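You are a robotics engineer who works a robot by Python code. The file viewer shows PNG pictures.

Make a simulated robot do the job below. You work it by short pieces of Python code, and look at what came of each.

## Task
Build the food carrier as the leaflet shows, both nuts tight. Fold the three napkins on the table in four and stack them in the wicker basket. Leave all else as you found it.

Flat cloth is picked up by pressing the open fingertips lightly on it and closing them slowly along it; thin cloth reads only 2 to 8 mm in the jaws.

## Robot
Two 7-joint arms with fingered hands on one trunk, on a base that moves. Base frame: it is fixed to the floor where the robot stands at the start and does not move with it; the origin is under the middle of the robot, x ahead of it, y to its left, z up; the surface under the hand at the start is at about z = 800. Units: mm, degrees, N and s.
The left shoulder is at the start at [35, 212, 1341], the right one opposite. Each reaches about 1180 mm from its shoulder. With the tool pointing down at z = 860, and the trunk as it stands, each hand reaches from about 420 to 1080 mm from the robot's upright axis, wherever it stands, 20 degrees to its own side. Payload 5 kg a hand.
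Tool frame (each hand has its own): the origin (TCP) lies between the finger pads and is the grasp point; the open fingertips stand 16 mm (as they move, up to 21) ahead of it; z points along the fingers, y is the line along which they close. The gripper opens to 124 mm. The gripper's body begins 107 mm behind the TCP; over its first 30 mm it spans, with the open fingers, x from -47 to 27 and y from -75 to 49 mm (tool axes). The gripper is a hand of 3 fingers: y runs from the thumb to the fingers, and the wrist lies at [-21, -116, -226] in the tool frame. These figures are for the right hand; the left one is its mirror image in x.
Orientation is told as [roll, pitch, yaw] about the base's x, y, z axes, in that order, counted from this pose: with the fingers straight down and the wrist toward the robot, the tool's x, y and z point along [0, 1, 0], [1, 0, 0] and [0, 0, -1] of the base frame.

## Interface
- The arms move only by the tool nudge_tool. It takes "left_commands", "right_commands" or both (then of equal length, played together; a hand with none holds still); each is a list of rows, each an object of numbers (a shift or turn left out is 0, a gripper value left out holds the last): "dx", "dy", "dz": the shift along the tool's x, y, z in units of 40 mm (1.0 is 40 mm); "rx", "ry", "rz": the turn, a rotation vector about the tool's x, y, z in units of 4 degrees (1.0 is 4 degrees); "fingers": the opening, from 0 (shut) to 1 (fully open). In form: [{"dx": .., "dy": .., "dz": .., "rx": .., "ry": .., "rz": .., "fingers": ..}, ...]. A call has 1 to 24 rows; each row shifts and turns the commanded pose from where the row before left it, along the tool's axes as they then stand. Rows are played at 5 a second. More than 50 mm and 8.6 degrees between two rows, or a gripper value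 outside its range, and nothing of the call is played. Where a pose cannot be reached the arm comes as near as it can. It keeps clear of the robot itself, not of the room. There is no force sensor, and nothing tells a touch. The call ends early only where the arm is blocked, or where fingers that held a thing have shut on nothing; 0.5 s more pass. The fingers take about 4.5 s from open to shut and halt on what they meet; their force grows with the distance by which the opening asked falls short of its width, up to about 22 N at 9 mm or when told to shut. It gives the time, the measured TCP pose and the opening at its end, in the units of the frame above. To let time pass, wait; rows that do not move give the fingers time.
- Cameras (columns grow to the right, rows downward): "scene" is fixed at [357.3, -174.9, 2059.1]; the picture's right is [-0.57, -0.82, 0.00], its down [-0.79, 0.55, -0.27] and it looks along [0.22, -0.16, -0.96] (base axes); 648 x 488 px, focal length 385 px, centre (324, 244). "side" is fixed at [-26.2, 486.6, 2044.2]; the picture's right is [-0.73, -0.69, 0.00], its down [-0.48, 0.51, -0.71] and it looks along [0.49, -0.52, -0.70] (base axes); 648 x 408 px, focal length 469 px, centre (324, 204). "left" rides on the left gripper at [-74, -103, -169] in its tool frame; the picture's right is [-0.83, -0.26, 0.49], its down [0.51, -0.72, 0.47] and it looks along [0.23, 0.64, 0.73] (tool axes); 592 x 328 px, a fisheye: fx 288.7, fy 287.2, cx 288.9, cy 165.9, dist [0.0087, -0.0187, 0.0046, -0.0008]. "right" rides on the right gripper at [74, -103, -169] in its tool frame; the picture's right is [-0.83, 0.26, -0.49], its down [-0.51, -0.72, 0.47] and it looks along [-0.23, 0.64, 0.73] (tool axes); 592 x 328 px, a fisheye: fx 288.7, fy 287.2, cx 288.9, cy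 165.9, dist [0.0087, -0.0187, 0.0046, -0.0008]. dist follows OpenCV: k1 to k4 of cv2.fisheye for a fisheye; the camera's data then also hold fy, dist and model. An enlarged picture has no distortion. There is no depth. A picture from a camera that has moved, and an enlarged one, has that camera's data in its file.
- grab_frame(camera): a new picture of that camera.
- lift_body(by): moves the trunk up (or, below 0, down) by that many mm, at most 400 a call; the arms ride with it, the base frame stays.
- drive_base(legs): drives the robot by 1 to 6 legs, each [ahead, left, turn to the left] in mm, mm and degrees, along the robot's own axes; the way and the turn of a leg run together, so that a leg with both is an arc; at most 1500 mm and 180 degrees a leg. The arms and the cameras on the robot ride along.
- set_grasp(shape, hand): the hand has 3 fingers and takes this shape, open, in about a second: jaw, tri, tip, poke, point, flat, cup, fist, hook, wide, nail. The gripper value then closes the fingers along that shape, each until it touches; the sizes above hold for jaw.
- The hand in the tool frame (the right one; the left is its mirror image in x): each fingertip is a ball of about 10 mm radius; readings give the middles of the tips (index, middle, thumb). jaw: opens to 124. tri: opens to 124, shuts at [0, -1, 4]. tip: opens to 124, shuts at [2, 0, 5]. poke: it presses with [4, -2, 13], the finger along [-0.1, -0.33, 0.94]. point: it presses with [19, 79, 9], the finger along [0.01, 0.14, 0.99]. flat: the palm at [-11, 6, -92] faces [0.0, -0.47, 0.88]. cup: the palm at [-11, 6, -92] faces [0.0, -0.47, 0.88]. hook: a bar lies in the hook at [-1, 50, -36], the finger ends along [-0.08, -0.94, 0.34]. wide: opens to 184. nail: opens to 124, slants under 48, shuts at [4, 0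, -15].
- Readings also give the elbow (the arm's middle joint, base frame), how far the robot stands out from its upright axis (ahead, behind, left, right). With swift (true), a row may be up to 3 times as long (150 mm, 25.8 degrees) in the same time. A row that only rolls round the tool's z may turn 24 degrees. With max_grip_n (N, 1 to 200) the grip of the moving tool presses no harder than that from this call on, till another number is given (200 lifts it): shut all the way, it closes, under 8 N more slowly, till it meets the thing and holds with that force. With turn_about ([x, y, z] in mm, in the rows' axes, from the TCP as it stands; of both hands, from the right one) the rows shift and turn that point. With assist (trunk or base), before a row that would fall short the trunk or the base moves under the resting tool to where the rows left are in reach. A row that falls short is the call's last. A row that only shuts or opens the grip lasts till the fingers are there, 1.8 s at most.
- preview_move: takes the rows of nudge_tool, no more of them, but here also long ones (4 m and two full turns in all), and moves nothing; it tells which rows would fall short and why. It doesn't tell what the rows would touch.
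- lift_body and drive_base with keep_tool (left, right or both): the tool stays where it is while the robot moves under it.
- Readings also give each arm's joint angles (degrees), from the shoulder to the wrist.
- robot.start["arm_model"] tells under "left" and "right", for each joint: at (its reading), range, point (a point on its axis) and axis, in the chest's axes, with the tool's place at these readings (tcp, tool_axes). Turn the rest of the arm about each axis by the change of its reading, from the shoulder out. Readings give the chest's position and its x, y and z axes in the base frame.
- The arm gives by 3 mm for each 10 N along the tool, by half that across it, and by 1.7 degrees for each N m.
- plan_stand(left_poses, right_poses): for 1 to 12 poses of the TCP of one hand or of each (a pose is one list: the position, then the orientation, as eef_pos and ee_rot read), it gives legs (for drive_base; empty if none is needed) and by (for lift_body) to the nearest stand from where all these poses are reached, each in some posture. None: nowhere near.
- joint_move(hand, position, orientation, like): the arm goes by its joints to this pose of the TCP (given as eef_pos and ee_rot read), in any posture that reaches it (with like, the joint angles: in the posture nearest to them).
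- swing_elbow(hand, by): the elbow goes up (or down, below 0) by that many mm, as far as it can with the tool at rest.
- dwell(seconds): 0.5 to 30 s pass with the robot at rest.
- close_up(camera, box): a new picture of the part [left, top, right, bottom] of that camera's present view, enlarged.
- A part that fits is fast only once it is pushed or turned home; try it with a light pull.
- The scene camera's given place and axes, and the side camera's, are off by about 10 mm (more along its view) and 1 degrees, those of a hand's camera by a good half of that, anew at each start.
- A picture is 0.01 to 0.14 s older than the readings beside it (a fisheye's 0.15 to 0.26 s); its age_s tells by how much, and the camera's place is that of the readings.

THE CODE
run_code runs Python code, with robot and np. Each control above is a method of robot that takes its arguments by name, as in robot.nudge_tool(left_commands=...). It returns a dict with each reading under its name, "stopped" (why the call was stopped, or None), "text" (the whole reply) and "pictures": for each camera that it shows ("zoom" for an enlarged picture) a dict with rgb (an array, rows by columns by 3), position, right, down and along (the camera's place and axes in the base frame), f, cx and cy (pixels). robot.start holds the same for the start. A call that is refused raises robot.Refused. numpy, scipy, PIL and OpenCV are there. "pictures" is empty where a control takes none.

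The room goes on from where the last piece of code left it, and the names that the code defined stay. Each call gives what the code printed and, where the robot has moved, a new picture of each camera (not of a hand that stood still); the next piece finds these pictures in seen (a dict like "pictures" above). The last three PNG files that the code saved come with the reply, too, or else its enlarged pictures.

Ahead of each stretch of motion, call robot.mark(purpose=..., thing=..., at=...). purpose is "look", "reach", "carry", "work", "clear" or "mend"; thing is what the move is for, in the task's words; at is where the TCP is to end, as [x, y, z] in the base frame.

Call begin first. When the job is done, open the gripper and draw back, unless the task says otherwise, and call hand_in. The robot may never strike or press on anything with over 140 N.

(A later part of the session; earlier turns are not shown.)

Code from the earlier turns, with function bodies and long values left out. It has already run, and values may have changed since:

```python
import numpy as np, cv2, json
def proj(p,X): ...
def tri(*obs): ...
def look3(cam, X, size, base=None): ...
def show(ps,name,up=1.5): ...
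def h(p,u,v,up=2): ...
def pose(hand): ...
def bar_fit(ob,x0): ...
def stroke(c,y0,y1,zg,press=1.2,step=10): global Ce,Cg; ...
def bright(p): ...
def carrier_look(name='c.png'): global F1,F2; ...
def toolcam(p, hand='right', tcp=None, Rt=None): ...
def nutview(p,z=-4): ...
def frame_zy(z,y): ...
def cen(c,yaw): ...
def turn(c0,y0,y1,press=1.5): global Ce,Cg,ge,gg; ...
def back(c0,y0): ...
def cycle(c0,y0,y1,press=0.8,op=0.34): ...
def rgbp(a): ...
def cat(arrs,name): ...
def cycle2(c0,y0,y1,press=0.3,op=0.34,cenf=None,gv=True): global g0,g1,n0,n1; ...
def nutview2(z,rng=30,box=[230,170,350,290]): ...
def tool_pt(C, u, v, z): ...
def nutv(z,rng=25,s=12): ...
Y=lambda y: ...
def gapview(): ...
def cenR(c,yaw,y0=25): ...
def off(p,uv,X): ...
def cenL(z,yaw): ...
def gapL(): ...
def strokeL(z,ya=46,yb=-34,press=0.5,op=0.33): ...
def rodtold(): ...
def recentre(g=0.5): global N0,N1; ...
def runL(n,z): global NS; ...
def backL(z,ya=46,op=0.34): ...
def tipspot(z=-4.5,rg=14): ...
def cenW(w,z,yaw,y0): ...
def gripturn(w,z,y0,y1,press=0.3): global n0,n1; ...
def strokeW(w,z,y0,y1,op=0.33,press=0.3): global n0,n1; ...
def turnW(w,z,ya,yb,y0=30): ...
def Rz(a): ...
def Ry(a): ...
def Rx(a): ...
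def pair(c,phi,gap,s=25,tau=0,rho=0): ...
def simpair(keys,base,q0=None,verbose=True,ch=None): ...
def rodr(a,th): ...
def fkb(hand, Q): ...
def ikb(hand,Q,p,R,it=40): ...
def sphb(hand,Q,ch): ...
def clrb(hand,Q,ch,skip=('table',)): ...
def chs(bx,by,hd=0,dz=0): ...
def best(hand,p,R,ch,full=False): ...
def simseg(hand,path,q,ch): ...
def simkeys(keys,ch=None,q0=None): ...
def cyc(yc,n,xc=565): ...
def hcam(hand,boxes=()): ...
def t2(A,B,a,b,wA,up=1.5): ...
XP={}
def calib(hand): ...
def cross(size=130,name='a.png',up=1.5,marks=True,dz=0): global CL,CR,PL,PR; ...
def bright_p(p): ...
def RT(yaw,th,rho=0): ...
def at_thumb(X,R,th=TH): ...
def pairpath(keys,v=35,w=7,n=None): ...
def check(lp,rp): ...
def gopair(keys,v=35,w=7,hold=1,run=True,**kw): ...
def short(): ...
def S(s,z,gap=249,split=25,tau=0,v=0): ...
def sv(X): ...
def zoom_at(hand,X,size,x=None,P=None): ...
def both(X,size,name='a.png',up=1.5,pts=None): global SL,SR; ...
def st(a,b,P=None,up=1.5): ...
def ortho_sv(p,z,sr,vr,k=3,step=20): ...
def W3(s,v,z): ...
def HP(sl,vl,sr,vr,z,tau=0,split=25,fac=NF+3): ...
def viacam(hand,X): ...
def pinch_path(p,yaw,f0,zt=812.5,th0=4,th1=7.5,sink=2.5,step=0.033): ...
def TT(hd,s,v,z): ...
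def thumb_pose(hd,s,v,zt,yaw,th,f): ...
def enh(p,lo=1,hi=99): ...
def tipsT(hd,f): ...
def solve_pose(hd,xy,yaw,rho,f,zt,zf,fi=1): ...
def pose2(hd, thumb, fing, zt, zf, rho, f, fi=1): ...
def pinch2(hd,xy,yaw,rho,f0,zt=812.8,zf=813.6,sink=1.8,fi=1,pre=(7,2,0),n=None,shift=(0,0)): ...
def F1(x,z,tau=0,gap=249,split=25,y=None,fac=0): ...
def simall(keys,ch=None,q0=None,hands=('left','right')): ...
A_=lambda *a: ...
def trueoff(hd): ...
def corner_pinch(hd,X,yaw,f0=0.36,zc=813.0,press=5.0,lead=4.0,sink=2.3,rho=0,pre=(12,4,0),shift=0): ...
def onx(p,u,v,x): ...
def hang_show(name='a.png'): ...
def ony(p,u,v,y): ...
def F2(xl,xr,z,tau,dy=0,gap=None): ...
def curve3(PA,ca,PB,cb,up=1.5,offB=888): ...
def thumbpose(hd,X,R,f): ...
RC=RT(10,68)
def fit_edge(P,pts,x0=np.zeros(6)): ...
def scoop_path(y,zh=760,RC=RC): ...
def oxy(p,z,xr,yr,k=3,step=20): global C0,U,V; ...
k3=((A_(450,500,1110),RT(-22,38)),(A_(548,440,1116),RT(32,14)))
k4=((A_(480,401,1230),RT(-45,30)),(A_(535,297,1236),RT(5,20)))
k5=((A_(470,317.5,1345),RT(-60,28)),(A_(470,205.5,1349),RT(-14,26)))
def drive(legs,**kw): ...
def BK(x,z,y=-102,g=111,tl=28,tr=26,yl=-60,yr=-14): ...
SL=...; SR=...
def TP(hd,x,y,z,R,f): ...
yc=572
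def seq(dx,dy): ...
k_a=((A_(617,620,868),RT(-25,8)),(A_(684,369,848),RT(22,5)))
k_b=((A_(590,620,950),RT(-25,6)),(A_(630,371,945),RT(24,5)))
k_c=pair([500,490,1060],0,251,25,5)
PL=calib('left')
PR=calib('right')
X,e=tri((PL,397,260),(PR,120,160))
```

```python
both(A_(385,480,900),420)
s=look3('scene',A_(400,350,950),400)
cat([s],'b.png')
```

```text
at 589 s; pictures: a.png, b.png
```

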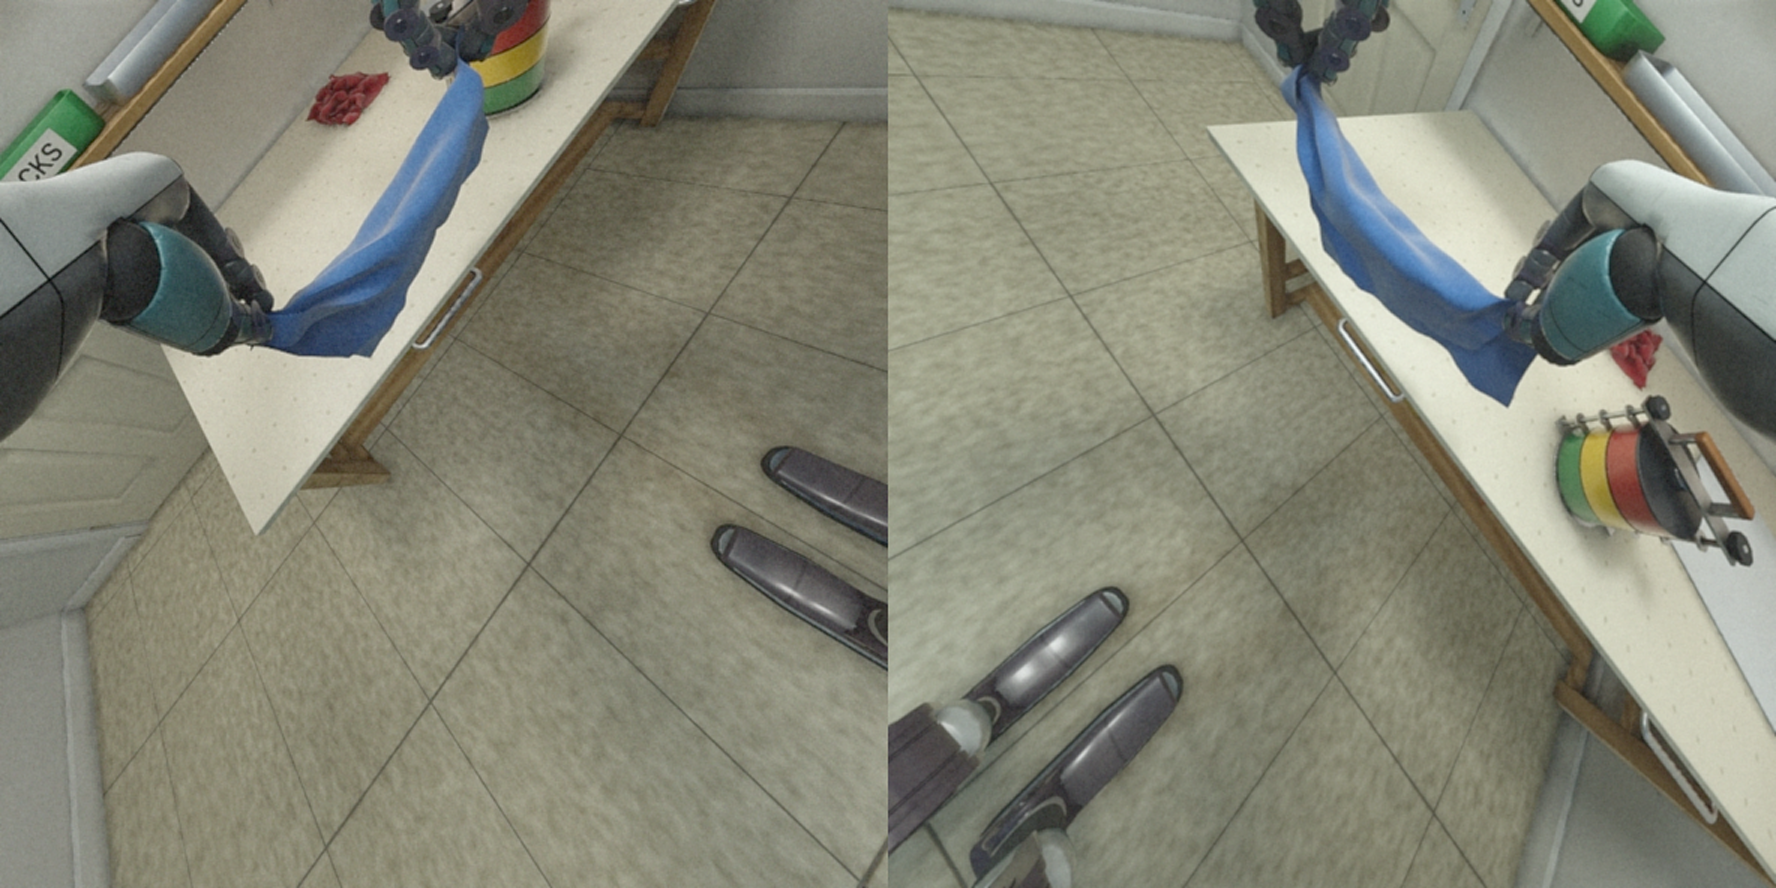

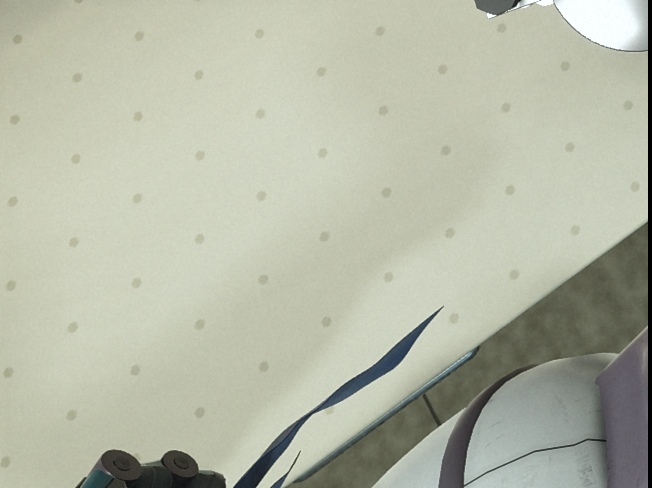

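```python
print(tri((s,443,306),h(SR,1509-888,405,1.5)))
print(tri((s,443,306),h(SL,489,124,1.5)))
print(tri(h(SL,370,357,1.5),h(SR,1325-888,248,1.5)))
a=zoom_at('left',A_(390,400,900),260,XP['left']); b=zoom_at('right',A_(390,540,900),260,XP['right'])
show([bright_p(a),bright_p(b)],'a.png',1.5)
```

```text
(array([408.49, 265.42, 945.95]), [2.2, 2.2])
(array([407.33, 263.99, 946.78]), [0.7, 0.7])
(array([384.06, 570.51, 859.54]), [1.8, 1.8])
at 589 s; pictures: a.png
```

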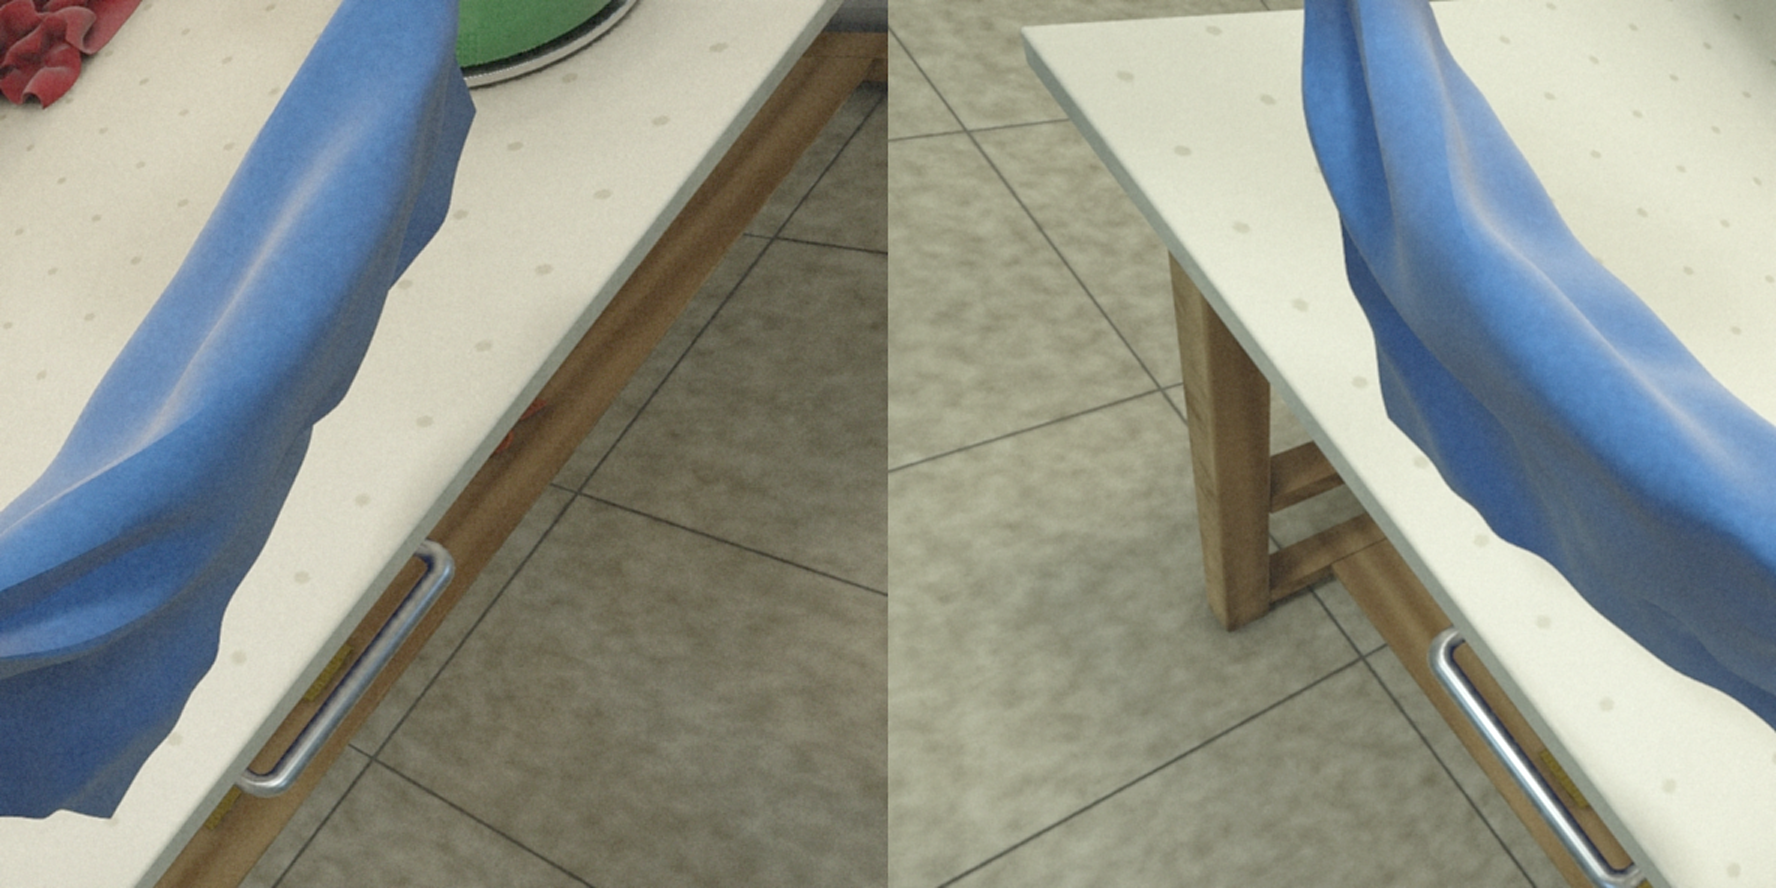

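```python
robot.mark(purpose="carry",thing="blue napkin: to the free table edge",at=[350,572,1112])
drive([[-30,90,0]]); short()
yc=572
def FB(x,z,tau,gap,dz=0,dx=0,y=None):
    a,b=F1(x,z,tau,gap=gap,y=y); return a,(b[0]+A_(dx,0,dz),b[1])
gopair([FB(350,1105,5,275,-22)],v=15,hold=3)
cross(200)
show([bright_p(PL),bright_p(PR)],'b.png',1.5)
```

```text
drive None [-176.7  279.     0. ] -> [-211.0, 370.6, 0.0]
l [350.6, 692.2, 1112.5] [2.2, -4.5, -25.2] w 0.0 E [ -99. 1053. 1331.] tips [[-9.4, 7.0, 5.6], [16.4, 2.8, 6.3], [0.1, -10.0, 4.2]] | cmd [ 350.6  692.2 1112.5]
r [351.1, 439.7, 1111.9] [-2.0, -4.4, 24.7] w 7.1 E [ 244.  -53. 1446.] tips [[8.2, 12.3, 4.2], [-15.7, 13.1, 3.8], [1.1, -7.0, 1.9]] | cmd [ 351.1  439.7 1111.9]
t 590.8
rows 3
L err   0 clr  335 shelf   @2/3 mg  13 j4 q [89, 87, -77, 130, 70, -50, 24] E [-112, 1053, 1335]
R err   0 clr  329 handle  @2/3 mg  15 j4 q [118, 30, -109, 129, 47, -67, 87] E [248, -58, 1426]
l [349.3, 712.1, 1103.8] [2.1, -4.6, -25.1] w 0.0 E [-113. 1056. 1333.] tips [[-9.4, 7.0, 5.6], [16.4, 2.8, 6.3], [0.0, -8.6, 4.4]] | cmd [ 350.   709.5 1105. ]
r [349.0, 437.5, 1083.1] [-2.2, -4.4, 25.3] w 7.1 E [ 247.  -56. 1424.] tips [[8.2, 12.3, 4.2], [-15.7, 13.1, 3.8], [1.1, -7.0, 1.9]] | cmd [ 350.   434.5 1083. ]
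t 592.9
left pnp [ 0.5  1.3 -1.6  0.3  0.5 -0.2] 12 0.27
right pnp [-4.  -2.2  4.5 -1.   1.   0.3] 16 0.27
at 594 s; pictures: scene, right, left, side, a.png, b.png
```

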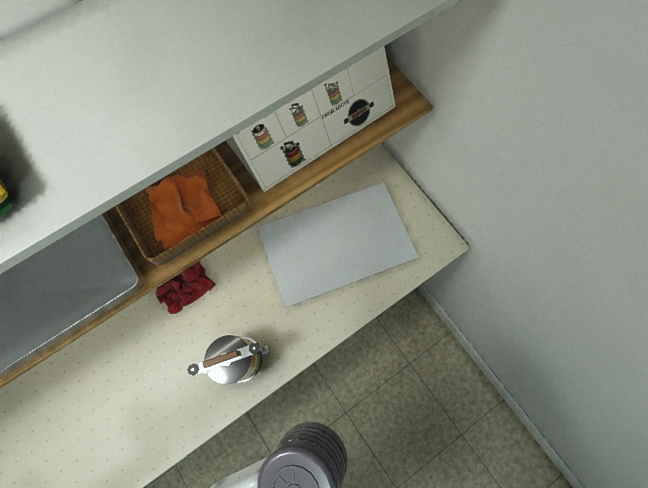

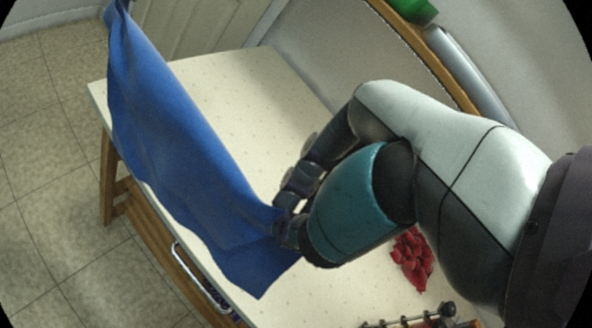

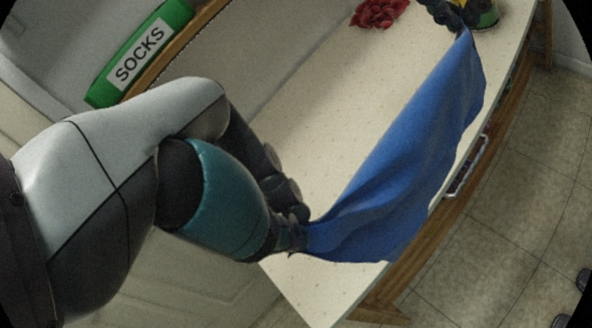

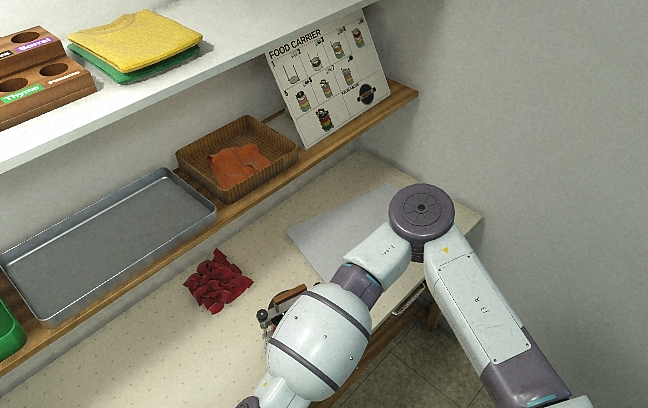

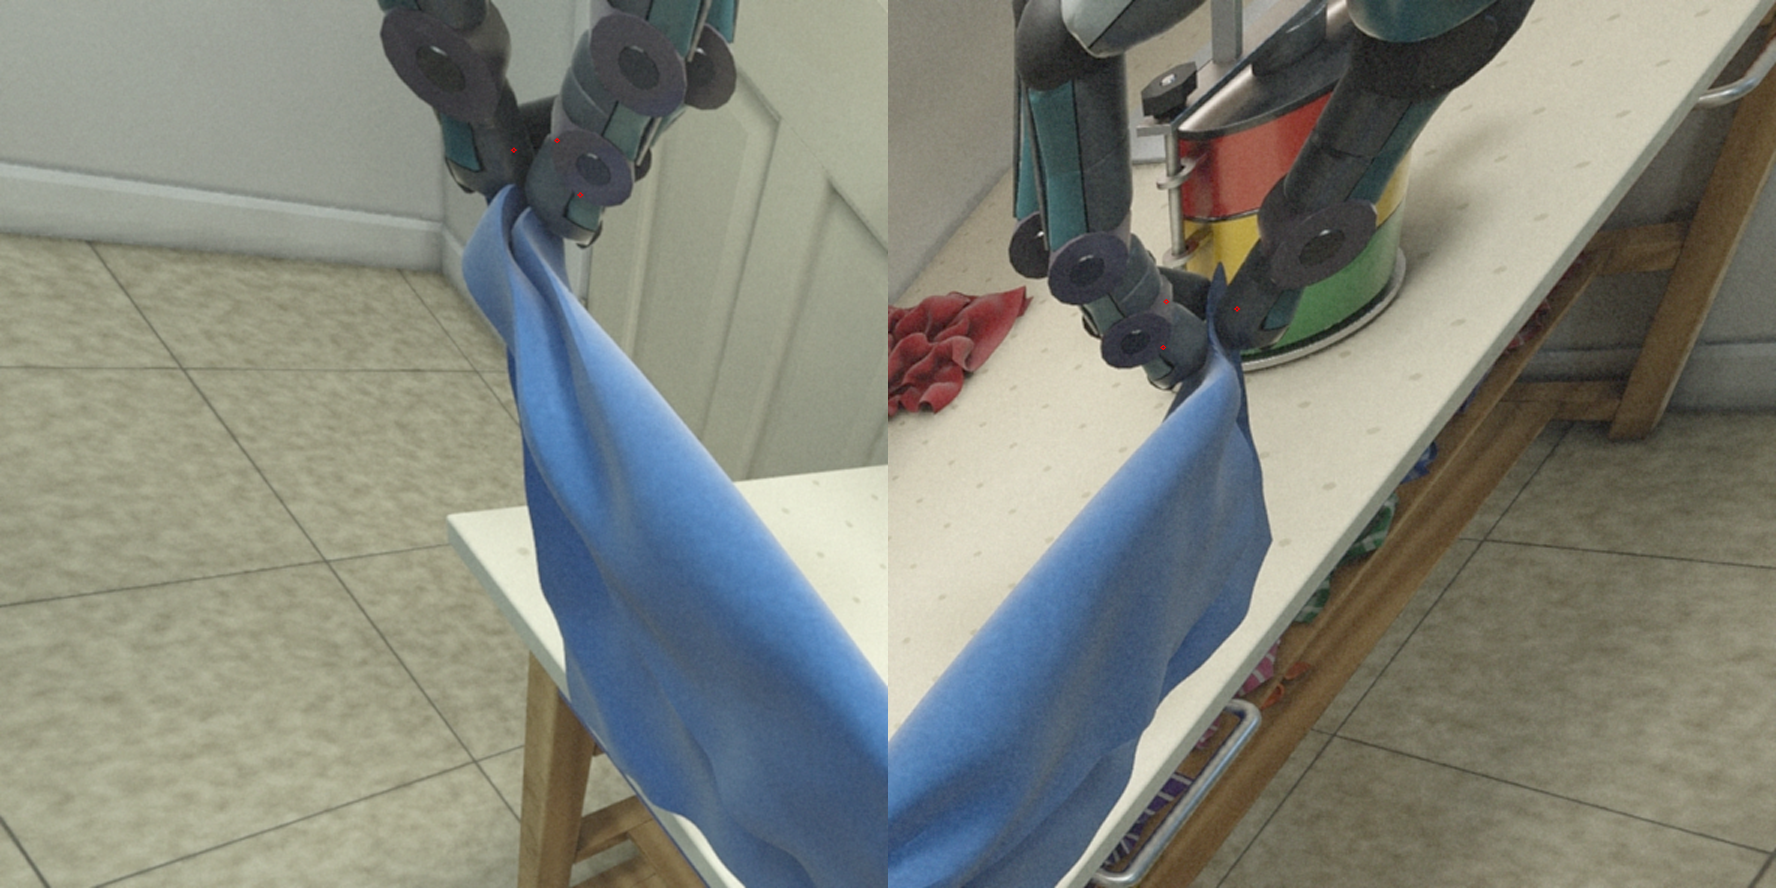

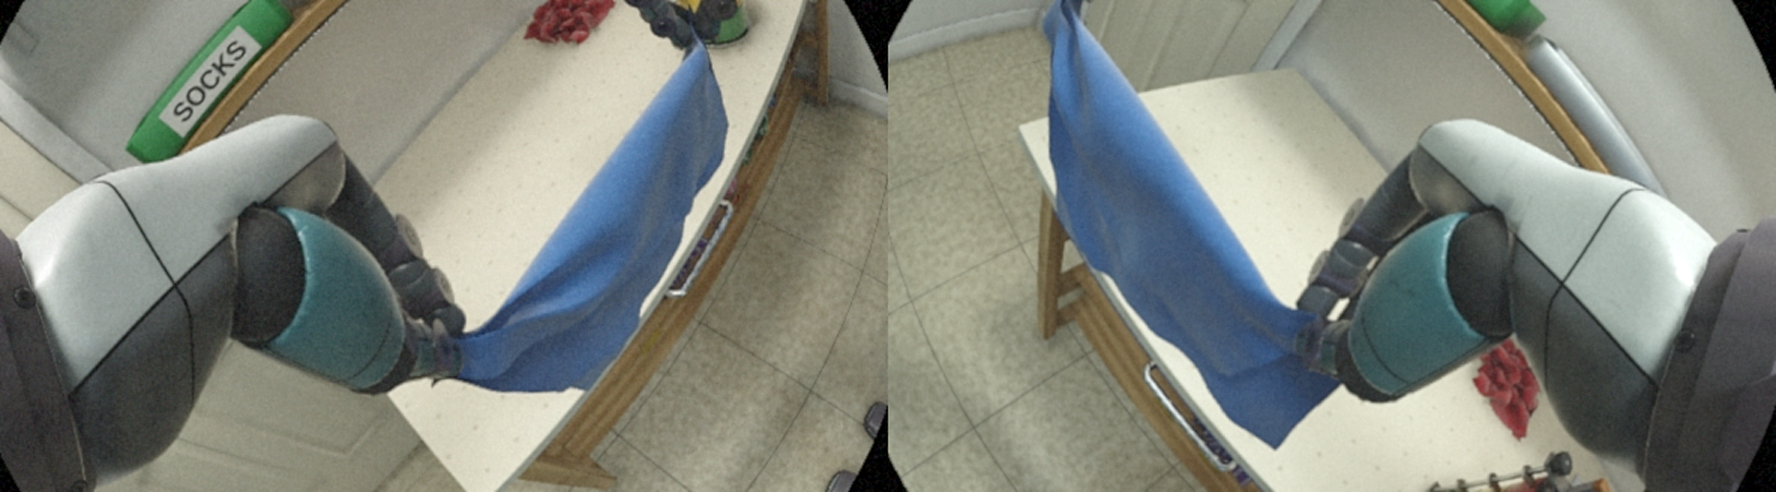

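```python
print('C',tri((PL,727/1.5,125/1.5),(PR,(1275-888)/1.5,449/1.5)))
print('D',tri((PL,585/1.5,391/1.5),(PR,(1062-888)/1.5,228/1.5)))
a=zoom_at('right',A_(350,450,1010),200,XP['right']); b=zoom_at('left',A_(350,660,1010),200,XP['left'])
show([enh(a),enh(b)],'a.png',1.5)
a2=zoom_at('left',A_(350,470,980),260,XP['left']); b2=zoom_at('right',A_(350,660,960),260,XP['right'])
show([enh(a2),enh(b2)],'b.png',1.5)
```

```text
C (array([365.84, 365.62, 902.85]), [0.3, 0.3])
D (array([366.33, 678.69, 811.6 ]), [4.8, 4.8])
at 594 s; pictures: a.png, b.png
```

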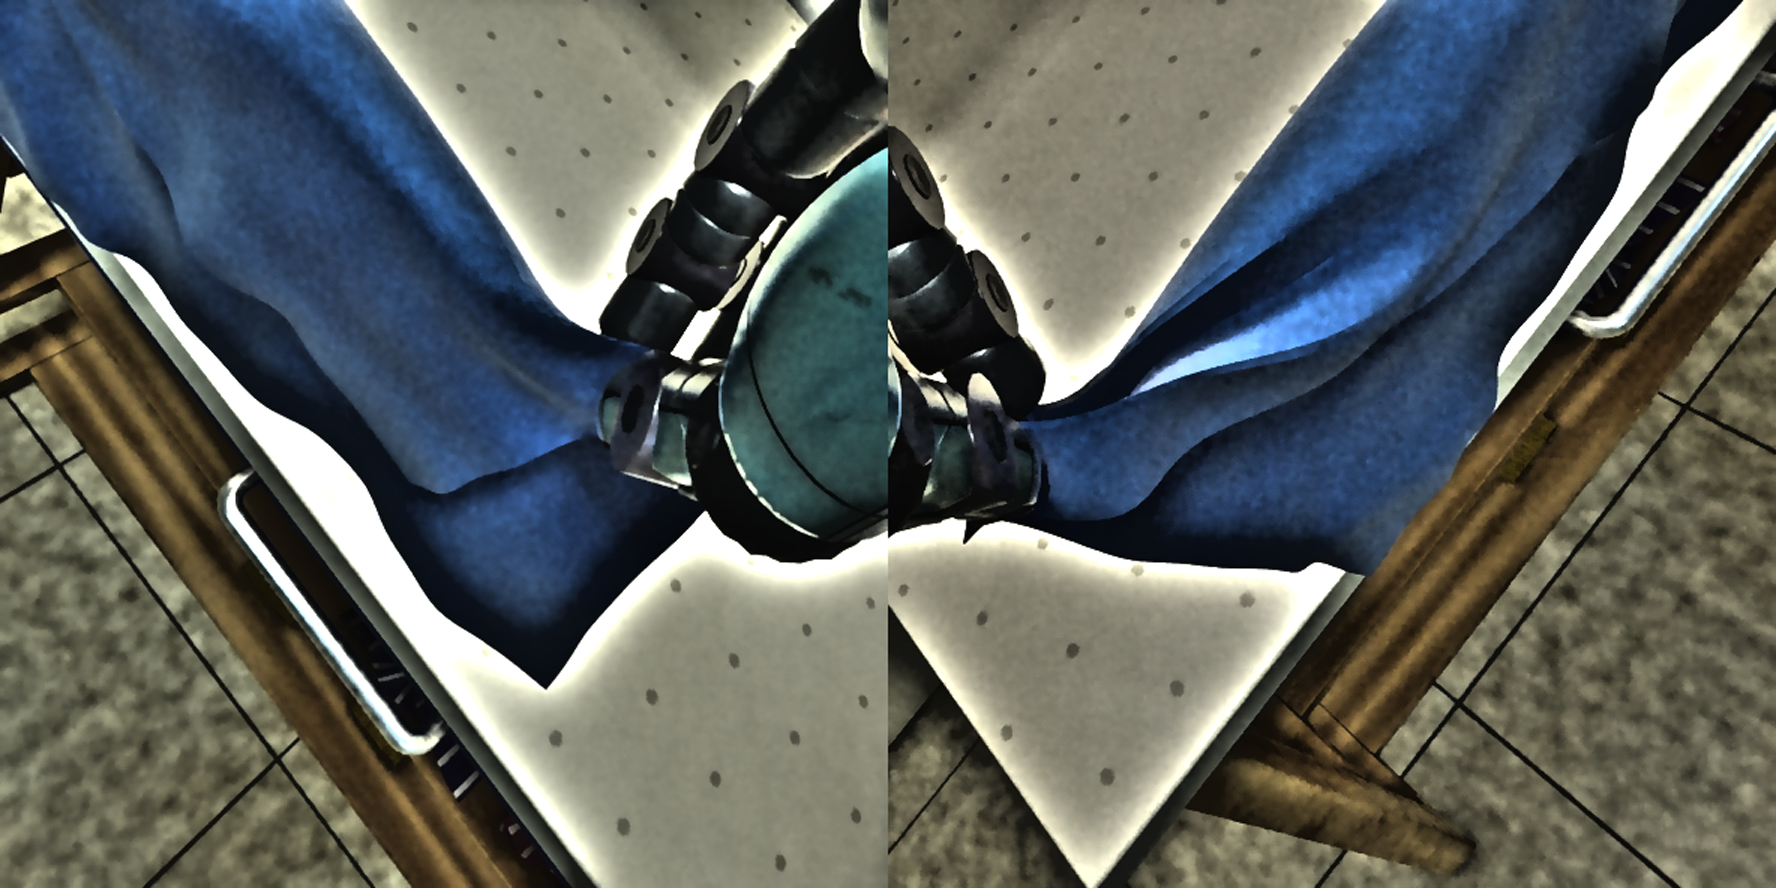

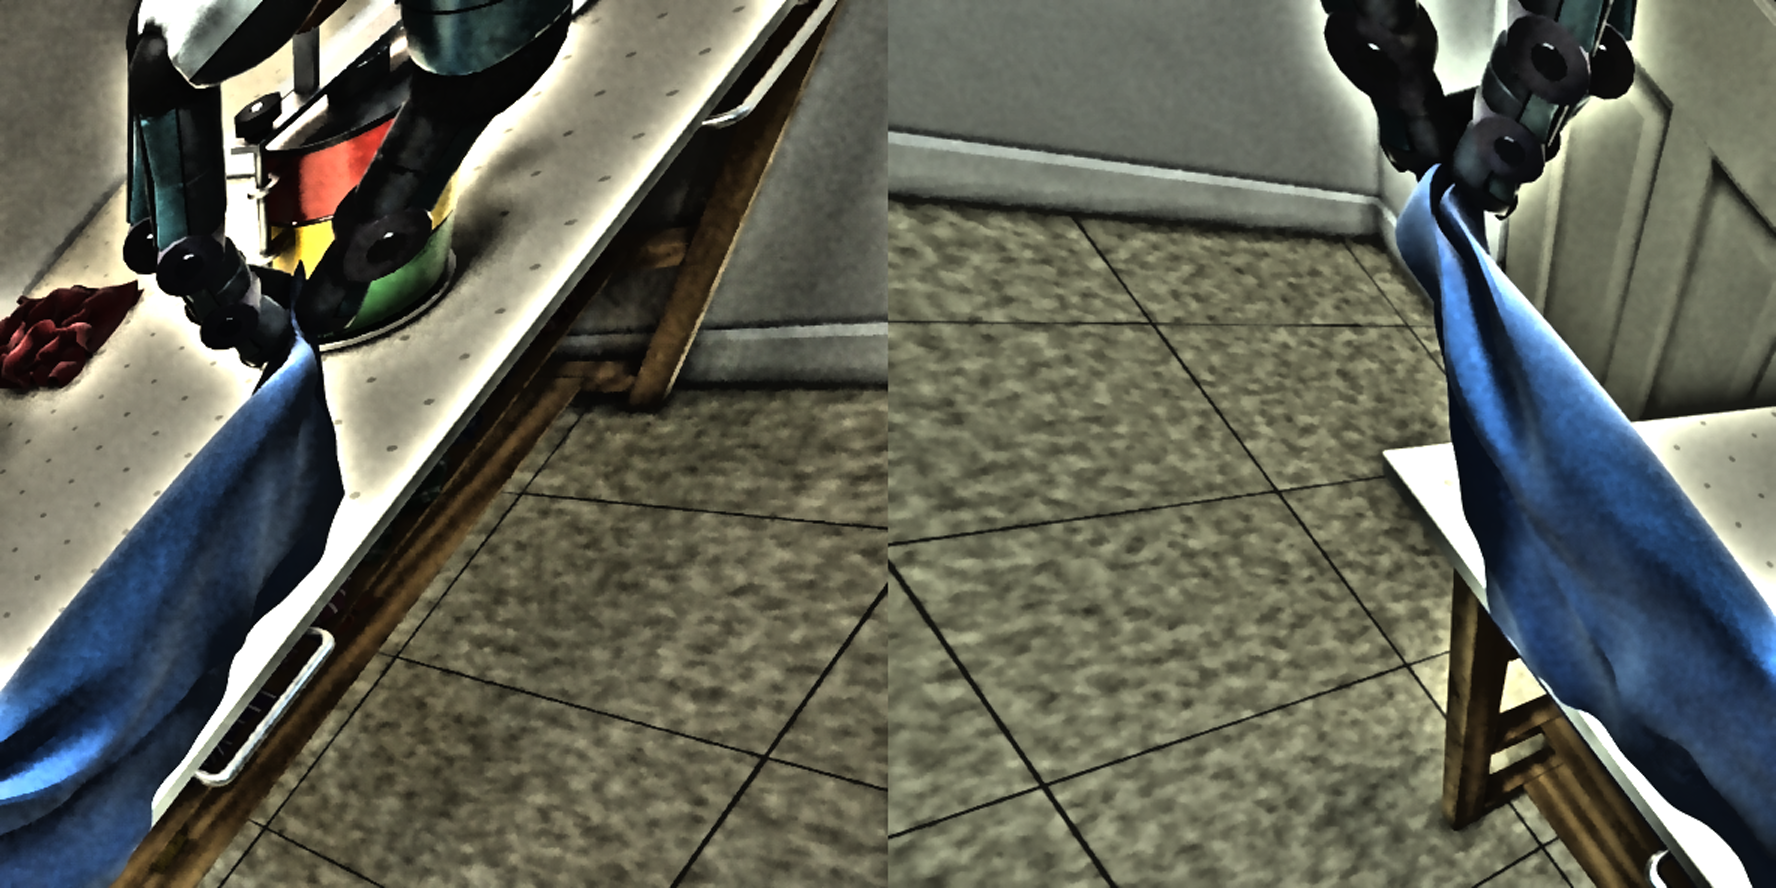

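```python
Pr=pose('right')[0]+trueoff('right'); Pl=pose('left')[0]+trueoff('left'); print(Pr,Pl)
for x in (320,330,340,350):
    Bx=onx(*h(a,440,492,1.5),x); print(x,Bx.round(),np.linalg.norm(Bx-Pr).round(), proj(a2,Bx[None]).round()*1.5)
for x in (340,350,360,370):
    Dx=onx(*h(b,1365-888,575,1.5),x); print(x,Dx.round(),np.linalg.norm(Dx-Pl).round(), proj(b2,Dx[None]).round()*1.5+[888,0])
c1=zoom_at('left',A_(335,460,1020),150,XP['left']); c2=zoom_at('right',A_(360,680,840),220,XP['right'])
show([enh(c1),bright_p(c2)],'a.png',1.5)
```

```text
[ 345.91  435.57 1079.95] [ 342.84  712.   1101.28]
320 [ 320.  447. 1019.] 67.0 [[357. 450.]]
330 [ 330.  446. 1000.] 83.0 [[331.5 480. ]]
340 [340. 445. 980.] 101.0 [[307.5 507. ]]
350 [350. 444. 960.] 121.0 [[288.  529.5]]
340 [340. 680. 882.] 222.0 [[1470.  585.]]
350 [350. 679. 853.] 251.0 [[1486.5  609. ]]
360 [360. 678. 824.] 280.0 [[1500.  630.]]
370 [370. 677. 795.] 310.0 [[1513.5  648. ]]
at 594 s; pictures: a.png
```

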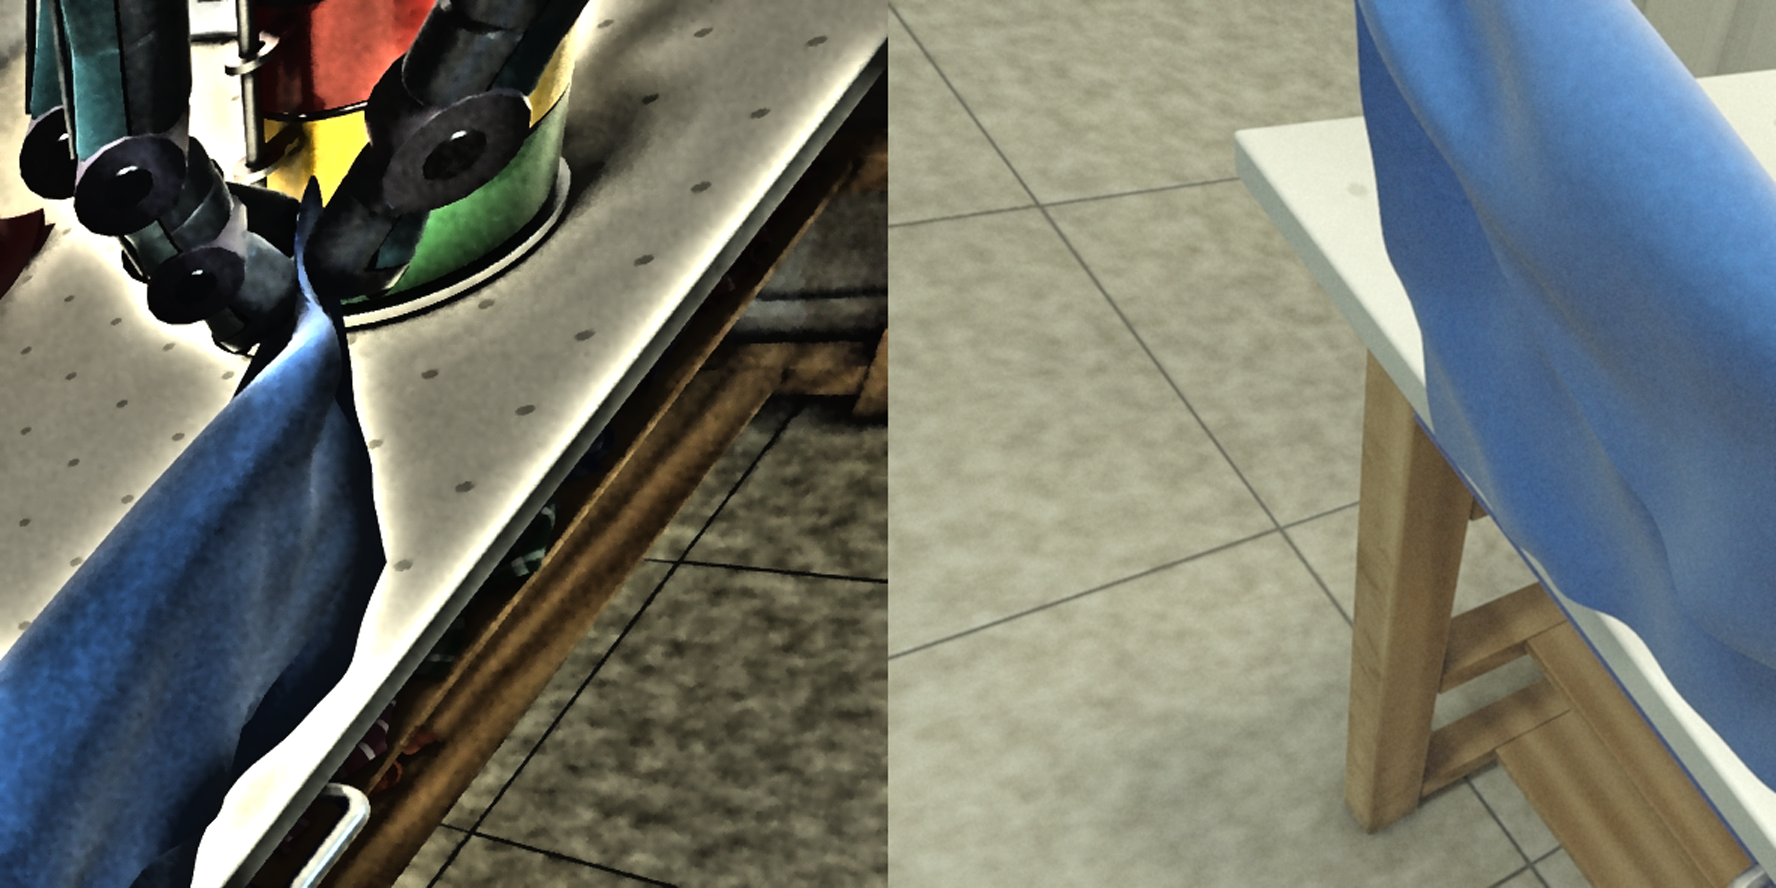

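```python
def uv(phi): 
    a=np.radians(phi); return A_(np.sin(a),-np.cos(a),0),A_(np.cos(a),np.sin(a),0)
def LAY(Pl,phi,zl,zr,yl,tl,yr,tr,du=272,dv=0):
    u,v=uv(phi); a=A_(Pl[0],Pl[1],zl); b=a+u*du+v*dv; b[2]=zr
    return ((a,RT(yl,tl)),(b,RT(yr,tr)))
def layseq(dx,dy,phi=70):
    return [('base',(dx,dy,0)),
     ('t1',LAY((430,770),35,1095,1045,0,8,45,20)),
     ('t2',LAY((460,785),phi-4,1062,1010,20,8,62,34)),
     ('d1',LAY((455,735),phi,990,938,22,8,64,26)),
     ('d2',LAY((440,620),phi,900,895,22,6,62,14,dv=40)),
     ('d3',LAY((425,520),phi,860,890,20,5,60,8,dv=35)),
     ('d4',LAY((430,532),phi,828,828,20,5,60,5,dv=55)),
     ('up',((A_(425,560,890),RT(0,5)),(A_(660,470,900),RT(45,5)))),
     ('p',((A_(530,725,822),RT(-45,4)),(A_(470,530,822),RT(5,4))))]
for d in ((0,0),(70,60)):
    print(d); simall(layseq(*d))
```

```text
(0, 0)
l base    (0, 0, 0) clr 335 shelf [ 349.  712. 1104.]
l t1      err   0 clr  263 shelf   @4/5 mg  14 j4 q [88, 82, -77, 123, 52, -56, 52] E [-76, 1050, 1320]
l t2      err   0 clr  235 shelf   @3/4 mg  21 j4 q [86, 76, -78, 120, 40, -69, 73] E [-27, 1035, 1299]
l d1      err   0 clr  236 shelf   @0/4 mg  23 j4 q [81, 70, -81, 120, 31, -72, 83] E [10, 1017, 1266]
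l d2      err   0 clr  248 shelf   @0/5 mg  23 j4 q [76, 57, -85, 119, 22, -80, 93] E [81, 961, 1200]
l d3      err   0 clr  288 shelf   @0/4 mg  25 j4 q [73, 46, -87, 117, 19, -86, 97] E [131, 899, 1154]
l d4      err   0 clr  304 carrier @0/1 mg  30 j4 q [71, 46, -89, 114, 17, -82, 98] E [123, 901, 1145]
l up      err   0 clr  296 shelf   @3/4 mg  23 j4 q [78, 57, -89, 120, 23, -65, 80] E [85, 961, 1207]
l p       err   0 clr  233 shelf   @7/8 mg  25 j4 q [88, 59, -103, 82, 114, -25, -42] E [90, 971, 1253]
r base    (0, 0, 0) clr 329 handle [ 349.  438. 1083.]
r t1      err   0 clr  114 shelf   @7/8 mg  17 j4 q [109, 20, -111, 90, 41, -25, 63] E [286, 24, 1360]
r t2      err   0 clr   17 shelf   @5/6 mg  17 j3 q [104, -5, -130, 43, 48, 21, 65] E [299, 226, 1313]
r d1      err   0 clr   29 shelf   @0/3 mg   3 j3 q [101, -10, -144, 33, 43, 28, 78] E [290, 261, 1283]
r d2      err   0 clr   39 shelf   @3/4 mg   0 j3 q [102, -7, -147, 35, 25, 28, 96] E [295, 238, 1290]
r d3      err   0 clr   39 shelf   @0/4 mg   0 j3 q [109, 2, -147, 50, 18, 24, 99] E [305, 162, 1341]
r d4      err   0 clr   46 shelf   @0/3 mg   0 j3 q [98, -5, -147, 31, 8, 31, 108] E [292, 221, 1252]
r up      err  34 clr   67 shelf   @0/4 mg   0 j3 q [116, 1, -147, 65, 0, 6, 132] E [301, 169, 1402]
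r p       err  99 clr  102 shelf   @0/7 mg   0 j3 q [114, -5, -142, 93, 42, -50, 127] E [299, 222, 1384]
(70, 60)
l base    (70, 60, 0) clr 266 shelf [ 419.  772. 1104.]
l t1      err   0 clr  263 shelf   @4/5 mg   8 j4 q [87, 84, -78, 135, 46, -62, 62] E [-20, 1113, 1324]
l t2      err   0 clr  235 shelf   @3/4 mg   9 j4 q [85, 76, -79, 132, 37, -77, 82] E [36, 1097, 1299]
l d1      err   0 clr  236 shelf   @0/4 mg  11 j4 q [80, 69, -83, 132, 27, -82, 91] E [83, 1074, 1259]
l d2      err   0 clr  248 shelf   @0/5 mg  12 j4 q [74, 53, -88, 128, 19, -90, 100] E [165, 1003, 1180]
l d3      err   0 clr  288 shelf   @0/4 mg  16 j4 q [71, 41, -90, 124, 15, -96, 103] E [215, 927, 1128]
l d4      err   0 clr  304 carrier @0/1 mg  22 j6 q [70, 42, -92, 121, 13, -92, 104] E [205, 932, 1121]
l up      err   0 clr  296 shelf   @3/4 mg  15 j4 q [76, 53, -93, 129, 18, -76, 87] E [173, 1000, 1189]
l p       err   0 clr  233 shelf   @7/8 mg  16 j4 q [104, 59, -127, 97, 96, -11, -15] E [169, 1034, 1314]
r base    (70, 60, 0) clr 264 shelf [ 419.  498. 1083.]
r t1      err   0 clr  114 shelf   @5/6 mg  16 j4 q [109, 30, -110, 105, 33, -30, 69] E [326, 6, 1358]
r t2      err   0 clr   17 shelf   @5/6 mg  35 j2 q [101, 13, -110, 69, 29, 6, 63] E [367, 144, 1292]
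r d1      err   0 clr   29 shelf   @0/3 mg  23 j3 q [103, 9, -124, 63, 30, 12, 69] E [372, 174, 1308]
r d2      err   0 clr   39 shelf   @3/4 mg   6 j3 q [110, 6, -140, 64, 31, 14, 80] E [374, 189, 1356]
r d3      err   0 clr   39 shelf   @0/4 mg   0 j3 q [115, 11, -147, 71, 30, 15, 82] E [366, 141, 1396]
r d4      err   6 clr   46 shelf   @0/3 mg   0 j3 q [108, 6, -147, 61, 21, 16, 92] E [374, 190, 1338]
r up      err   0 clr   67 shelf   @0/4 mg   0 j3 q [120, 11, -147, 83, 26, -4, 98] E [361, 143, 1433]
r p       err   0 clr  110 shelf   @0/7 mg   1 j3 q [107, 9, -133, 107, 31, -64, 124] E [373, 170, 1336]
at 594 s; pictures: none, as the robot has not moved
```

```python
def layseq(dx,dy,phi=62):
    return [('base',(dx,dy,0)),
     ('t1',LAY((450,770),32,1092,1042,-5,8,38,20)),
     ('t2',LAY((480,780),phi-4,1062,1010,12,8,48,34)),
     ('d1',LAY((470,735),phi,990,938,12,8,48,26)),
     ('d2',LAY((445,625),phi,900,895,12,6,45,14,dv=40)),
     ('d3',LAY((425,530),phi,860,890,10,5,42,8,dv=35)),
     ('d4',LAY((432,542),phi,828,828,10,5,42,5,dv=55)),
     ('up',((A_(425,570,890),RT(0,5)),(A_(660,470,900),RT(32,5)))),
     ('p',((A_(560,715,822),RT(-50,4)),(A_(470,535,822),RT(-2,4))))]
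for d in ((0,0),(0,60),(40,60)):
    print(d); simall(layseq(*d))
```

```text
(0, 0)
l base    (0, 0, 0) clr 335 shelf [ 349.  712. 1104.]
l t1      err   0 clr  242 shelf   @3/4 mg  15 j4 q [88, 81, -77, 119, 57, -52, 44] E [-64, 1047, 1317]
l t2      err   0 clr  214 shelf   @3/4 mg  25 j4 q [86, 75, -78, 116, 43, -62, 64] E [-23, 1034, 1299]
l d1      err   0 clr  215 shelf   @0/4 mg  26 j4 q [81, 71, -81, 118, 33, -62, 73] E [1, 1021, 1270]
l d2      err   0 clr  233 shelf   @0/5 mg  25 j4 q [75, 60, -84, 119, 23, -70, 84] E [63, 975, 1208]
l d3      err   0 clr  283 shelf   @0/4 mg  25 j4 q [72, 50, -87, 118, 18, -76, 89] E [109, 923, 1162]
l d4      err   0 clr  324 shelf   @0/1 mg  29 j4 q [71, 50, -87, 115, 16, -73, 89] E [103, 923, 1153]
l up      err   0 clr  296 shelf   @2/3 mg  23 j4 q [76, 58, -87, 120, 23, -65, 78] E [75, 966, 1203]
l p       err   0 clr  197 shelf   @8/9 mg  25 j4 q [84, 55, -95, 75, 118, -32, -51] E [110, 950, 1228]
r base    (0, 0, 0) clr 329 handle [ 349.  438. 1083.]
r t1      err   0 clr  109 shelf   @7/8 mg  17 j4 q [107, 20, -109, 91, 36, -33, 71] E [286, 24, 1349]
r t2      err   0 clr   24 shelf   @4/5 mg  29 j2 q [96, 6, -103, 59, 24, -6, 67] E [297, 138, 1259]
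r d1      err   0 clr   34 shelf   @0/3 mg  25 j2 q [100, 3, -120, 53, 33, -1, 72] E [301, 166, 1281]
r d2      err   0 clr   79 shelf   @3/4 mg   0 j3 q [109, -3, -146, 54, 45, 5, 85] E [303, 199, 1345]
r d3      err  38 clr   80 shelf   @0/4 mg   0 j3 q [114, 4, -147, 65, 34, 4, 97] E [303, 145, 1389]
r d4      err  55 clr   81 shelf   @0/3 mg   0 j3 q [105, -2, -147, 50, -1, 10, 132] E [303, 190, 1314]
r up      err 165 clr   75 shelf   @3/4 mg   0 j3 q [122, -5, -147, 72, 5, -3, 147] E [288, 221, 1451]
r p       err 156 clr   95 shelf   @0/7 mg   0 j3 q [112, -6, -139, 91, 47, -56, 128] E [299, 227, 1371]
(0, 60)
l base    (0, 60, 0) clr 335 shelf [ 349.  772. 1104.]
l t1      err   0 clr  242 shelf   @3/4 mg  15 j4 q [88, 76, -77, 122, 52, -57, 51] E [-27, 1096, 1306]
l t2      err   0 clr  214 shelf   @3/4 mg  22 j4 q [86, 70, -78, 119, 40, -69, 69] E [14, 1078, 1286]
l d1      err   0 clr  215 shelf   @0/4 mg  24 j4 q [81, 66, -81, 120, 31, -69, 77] E [39, 1061, 1254]
l d2      err   0 clr  233 shelf   @0/5 mg  24 j4 q [75, 53, -85, 119, 22, -76, 87] E [100, 1003, 1188]
l d3      err   0 clr  283 shelf   @0/4 mg  25 j4 q [73, 43, -87, 116, 18, -82, 90] E [143, 940, 1143]
l d4      err   0 clr  324 shelf   @0/1 mg  30 j4 q [71, 43, -88, 113, 16, -78, 91] E [135, 942, 1134]
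l up      err   0 clr  296 shelf   @2/3 mg  24 j4 q [76, 51, -87, 120, 22, -71, 81] E [113, 990, 1183]
l p       err   0 clr  197 shelf   @8/9 mg  25 j4 q [87, 52, -100, 79, 112, -28, -42] E [131, 995, 1236]
r base    (0, 60, 0) clr 329 handle [ 349.  498. 1083.]
r t1      err   0 clr  109 shelf   @7/8 mg  17 j4 q [108, 26, -110, 95, 36, -30, 69] E [269, 34, 1354]
r t2      err   0 clr   24 shelf   @4/5 mg  35 j2 q [96, 13, -103, 64, 24, -5, 66] E [293, 144, 1262]
r d1      err   0 clr   34 shelf   @0/3 mg  29 j3 q [100, 9, -118, 59, 31, 0, 70] E [299, 170, 1284]
r d2      err   0 clr   79 shelf   @3/4 mg   4 j3 q [109, 4, -143, 59, 41, 5, 82] E [305, 203, 1350]
r d3      err  27 clr   80 shelf   @0/4 mg   0 j3 q [115, 10, -147, 67, 35, 6, 91] E [299, 156, 1391]
r d4      err  41 clr   81 shelf   @0/3 mg   0 j3 q [107, 4, -147, 54, 8, 10, 119] E [305, 205, 1324]
r up      err 121 clr   72 shelf   @3/4 mg   0 j3 q [121, 2, -147, 74, 17, -3, 128] E [294, 219, 1445]
r p       err  87 clr   97 shelf   @0/7 mg   0 j3 q [112, 2, -139, 96, 41, -57, 128] E [304, 225, 1369]
(40, 60)
l base    (40, 60, 0) clr 296 shelf [ 389.  772. 1104.]
l t1      err   0 clr  242 shelf   @3/4 mg  14 j4 q [88, 80, -77, 128, 50, -57, 53] E [-18, 1105, 1314]
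l t2      err   0 clr  214 shelf   @3/4 mg  16 j4 q [86, 74, -78, 125, 39, -69, 72] E [27, 1090, 1294]
l d1      err   0 clr  215 shelf   @0/4 mg  18 j4 q [80, 69, -82, 125, 30, -70, 80] E [56, 1073, 1260]
l d2      err   0 clr  233 shelf   @0/5 mg  18 j4 q [74, 56, -86, 124, 20, -79, 90] E [125, 1014, 1190]
l d3      err   0 clr  283 shelf   @0/4 mg  20 j4 q [71, 44, -88, 122, 16, -85, 93] E [171, 950, 1140]
l d4      err   0 clr  324 shelf   @0/1 mg  25 j4 q [70, 45, -89, 118, 14, -81, 93] E [163, 953, 1132]
l up      err   0 clr  296 shelf   @2/3 mg  18 j4 q [75, 53, -89, 125, 20, -73, 83] E [140, 1001, 1183]
l p       err   0 clr  197 shelf   @8/9 mg  20 j4 q [91, 55, -108, 86, 110, -23, -38] E [155, 1014, 1259]
r base    (40, 60, 0) clr 294 shelf [ 389.  498. 1083.]
r t1      err   0 clr  109 shelf   @6/7 mg  16 j4 q [108, 29, -109, 101, 31, -34, 73] E [302, 18, 1351]
r t2      err   0 clr   24 shelf   @4/5 mg  38 j3 q [95, 17, -100, 73, 16, -11, 71] E [325, 113, 1252]
r d1      err   0 clr   34 shelf   @0/3 mg  34 j3 q [98, 14, -112, 69, 23, -7, 72] E [332, 132, 1273]
r d2      err   0 clr   79 shelf   @3/4 mg  12 j3 q [109, 10, -135, 69, 37, -3, 78] E [341, 156, 1349]
r d3      err   0 clr   80 shelf   @0/4 mg   3 j3 q [115, 15, -144, 76, 40, -1, 80] E [331, 116, 1395]
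r d4      err  46 clr   86 shelf   @2/3 mg   0 j3 q [110, 5, -147, 65, 38, 4, 90] E [344, 191, 1356]
r up      err  33 clr   88 shelf   @0/4 mg   0 j3 q [119, 10, -146, 81, 42, -13, 93] E [334, 157, 1426]
r p       err   0 clr  125 shelf   @0/7 mg   4 j3 q [106, 8, -131, 102, 36, -66, 124] E [343, 181, 1326]
at 594 s; pictures: none, as the robot has not moved
```

```python
phi=62
KS=[('t1',LAY((450,770),32,1092,1042,-5,8,38,20)),
     ('t2',LAY((475,780),phi-4,1062,1010,12,8,48,34)),
     ('d1',LAY((465,735),phi,990,938,12,8,48,30)),
     ('d2',LAY((445,625),phi,900,895,12,6,45,24,dv=40)),
     ('d3',LAY((425,530),phi,860,890,10,5,42,20,dv=35)),
     ('d4',LAY((432,542),phi,828,828,10,5,42,16,dv=55)),
     ('up',((A_(425,570,890),RT(0,5)),(A_(660,470,890),RT(32,15)))),
     ('p',((A_(560,715,822),RT(-50,4)),(A_(470,535,822),RT(-2,4))))]
simall(KS)
gopair([k for _,k in KS],run=False)
```

```text
l t1      err   0 clr  242 shelf   @3/4 mg  15 j4 q [88, 81, -77, 119, 57, -52, 44] E [-64, 1047, 1317]
l t2      err   0 clr  219 shelf   @3/4 mg  25 j4 q [86, 76, -78, 117, 43, -62, 65] E [-26, 1035, 1300]
l d1      err   0 clr  220 shelf   @0/4 mg  25 j4 q [81, 71, -81, 118, 33, -63, 74] E [-2, 1023, 1271]
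l d2      err   0 clr  238 shelf   @0/5 mg  24 j4 q [75, 60, -84, 119, 23, -70, 84] E [63, 975, 1208]
l d3      err   0 clr  283 shelf   @0/4 mg  25 j4 q [72, 50, -87, 118, 18, -76, 89] E [109, 923, 1162]
l d4      err   0 clr  324 shelf   @0/1 mg  29 j4 q [71, 50, -88, 115, 16, -73, 89] E [103, 923, 1153]
l up      err   0 clr  296 shelf   @2/3 mg  23 j4 q [76, 58, -87, 120, 23, -65, 78] E [75, 966, 1203]
l p       err   0 clr  197 shelf   @8/9 mg  25 j4 q [84, 55, -95, 75, 118, -32, -51] E [110, 950, 1228]
r t1      err   0 clr  109 shelf   @7/8 mg  17 j4 q [107, 20, -109, 91, 36, -33, 71] E [286, 24, 1349]
r t2      err   0 clr   27 shelf   @4/5 mg  29 j2 q [96, 7, -102, 60, 23, -7, 67] E [297, 133, 1257]
r d1      err   0 clr   39 shelf   @0/3 mg  29 j2 q [94, 6, -108, 56, 25, -3, 67] E [293, 138, 1238]
r d2      err   0 clr   87 shelf   @0/4 mg  30 j2 q [96, 10, -116, 59, 29, -4, 70] E [294, 105, 1255]
r d3      err   0 clr   52 nutL    @3/4 mg  28 j3 q [100, 20, -119, 70, 30, -7, 70] E [282, 25, 1283]
r d4      err   0 clr   49 nutL    @0/3 mg  17 j3 q [99, 9, -130, 56, 37, -1, 74] E [297, 109, 1267]
r up      err   0 clr   63 nutL    @0/3 mg  21 j3 q [101, 16, -118, 74, 33, -23, 76] E [291, 54, 1292]
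r p       err   0 clr  108 nutL    @0/7 mg  30 j3 q [91, 9, -110, 91, 31, -73, 104] E [285, 114, 1212]
rows 35
L err   0 clr  197 shelf   @34/35 mg  14 j4 q [83, 55, -94, 75, 117, -33, -51] E [109, 950, 1226]
R err   0 clr   27 shelf   @11/35 mg  16 j4 q [91, 9, -111, 91, 31, -73, 105] E [286, 115, 1214]
at 594 s; pictures: scene, side
```

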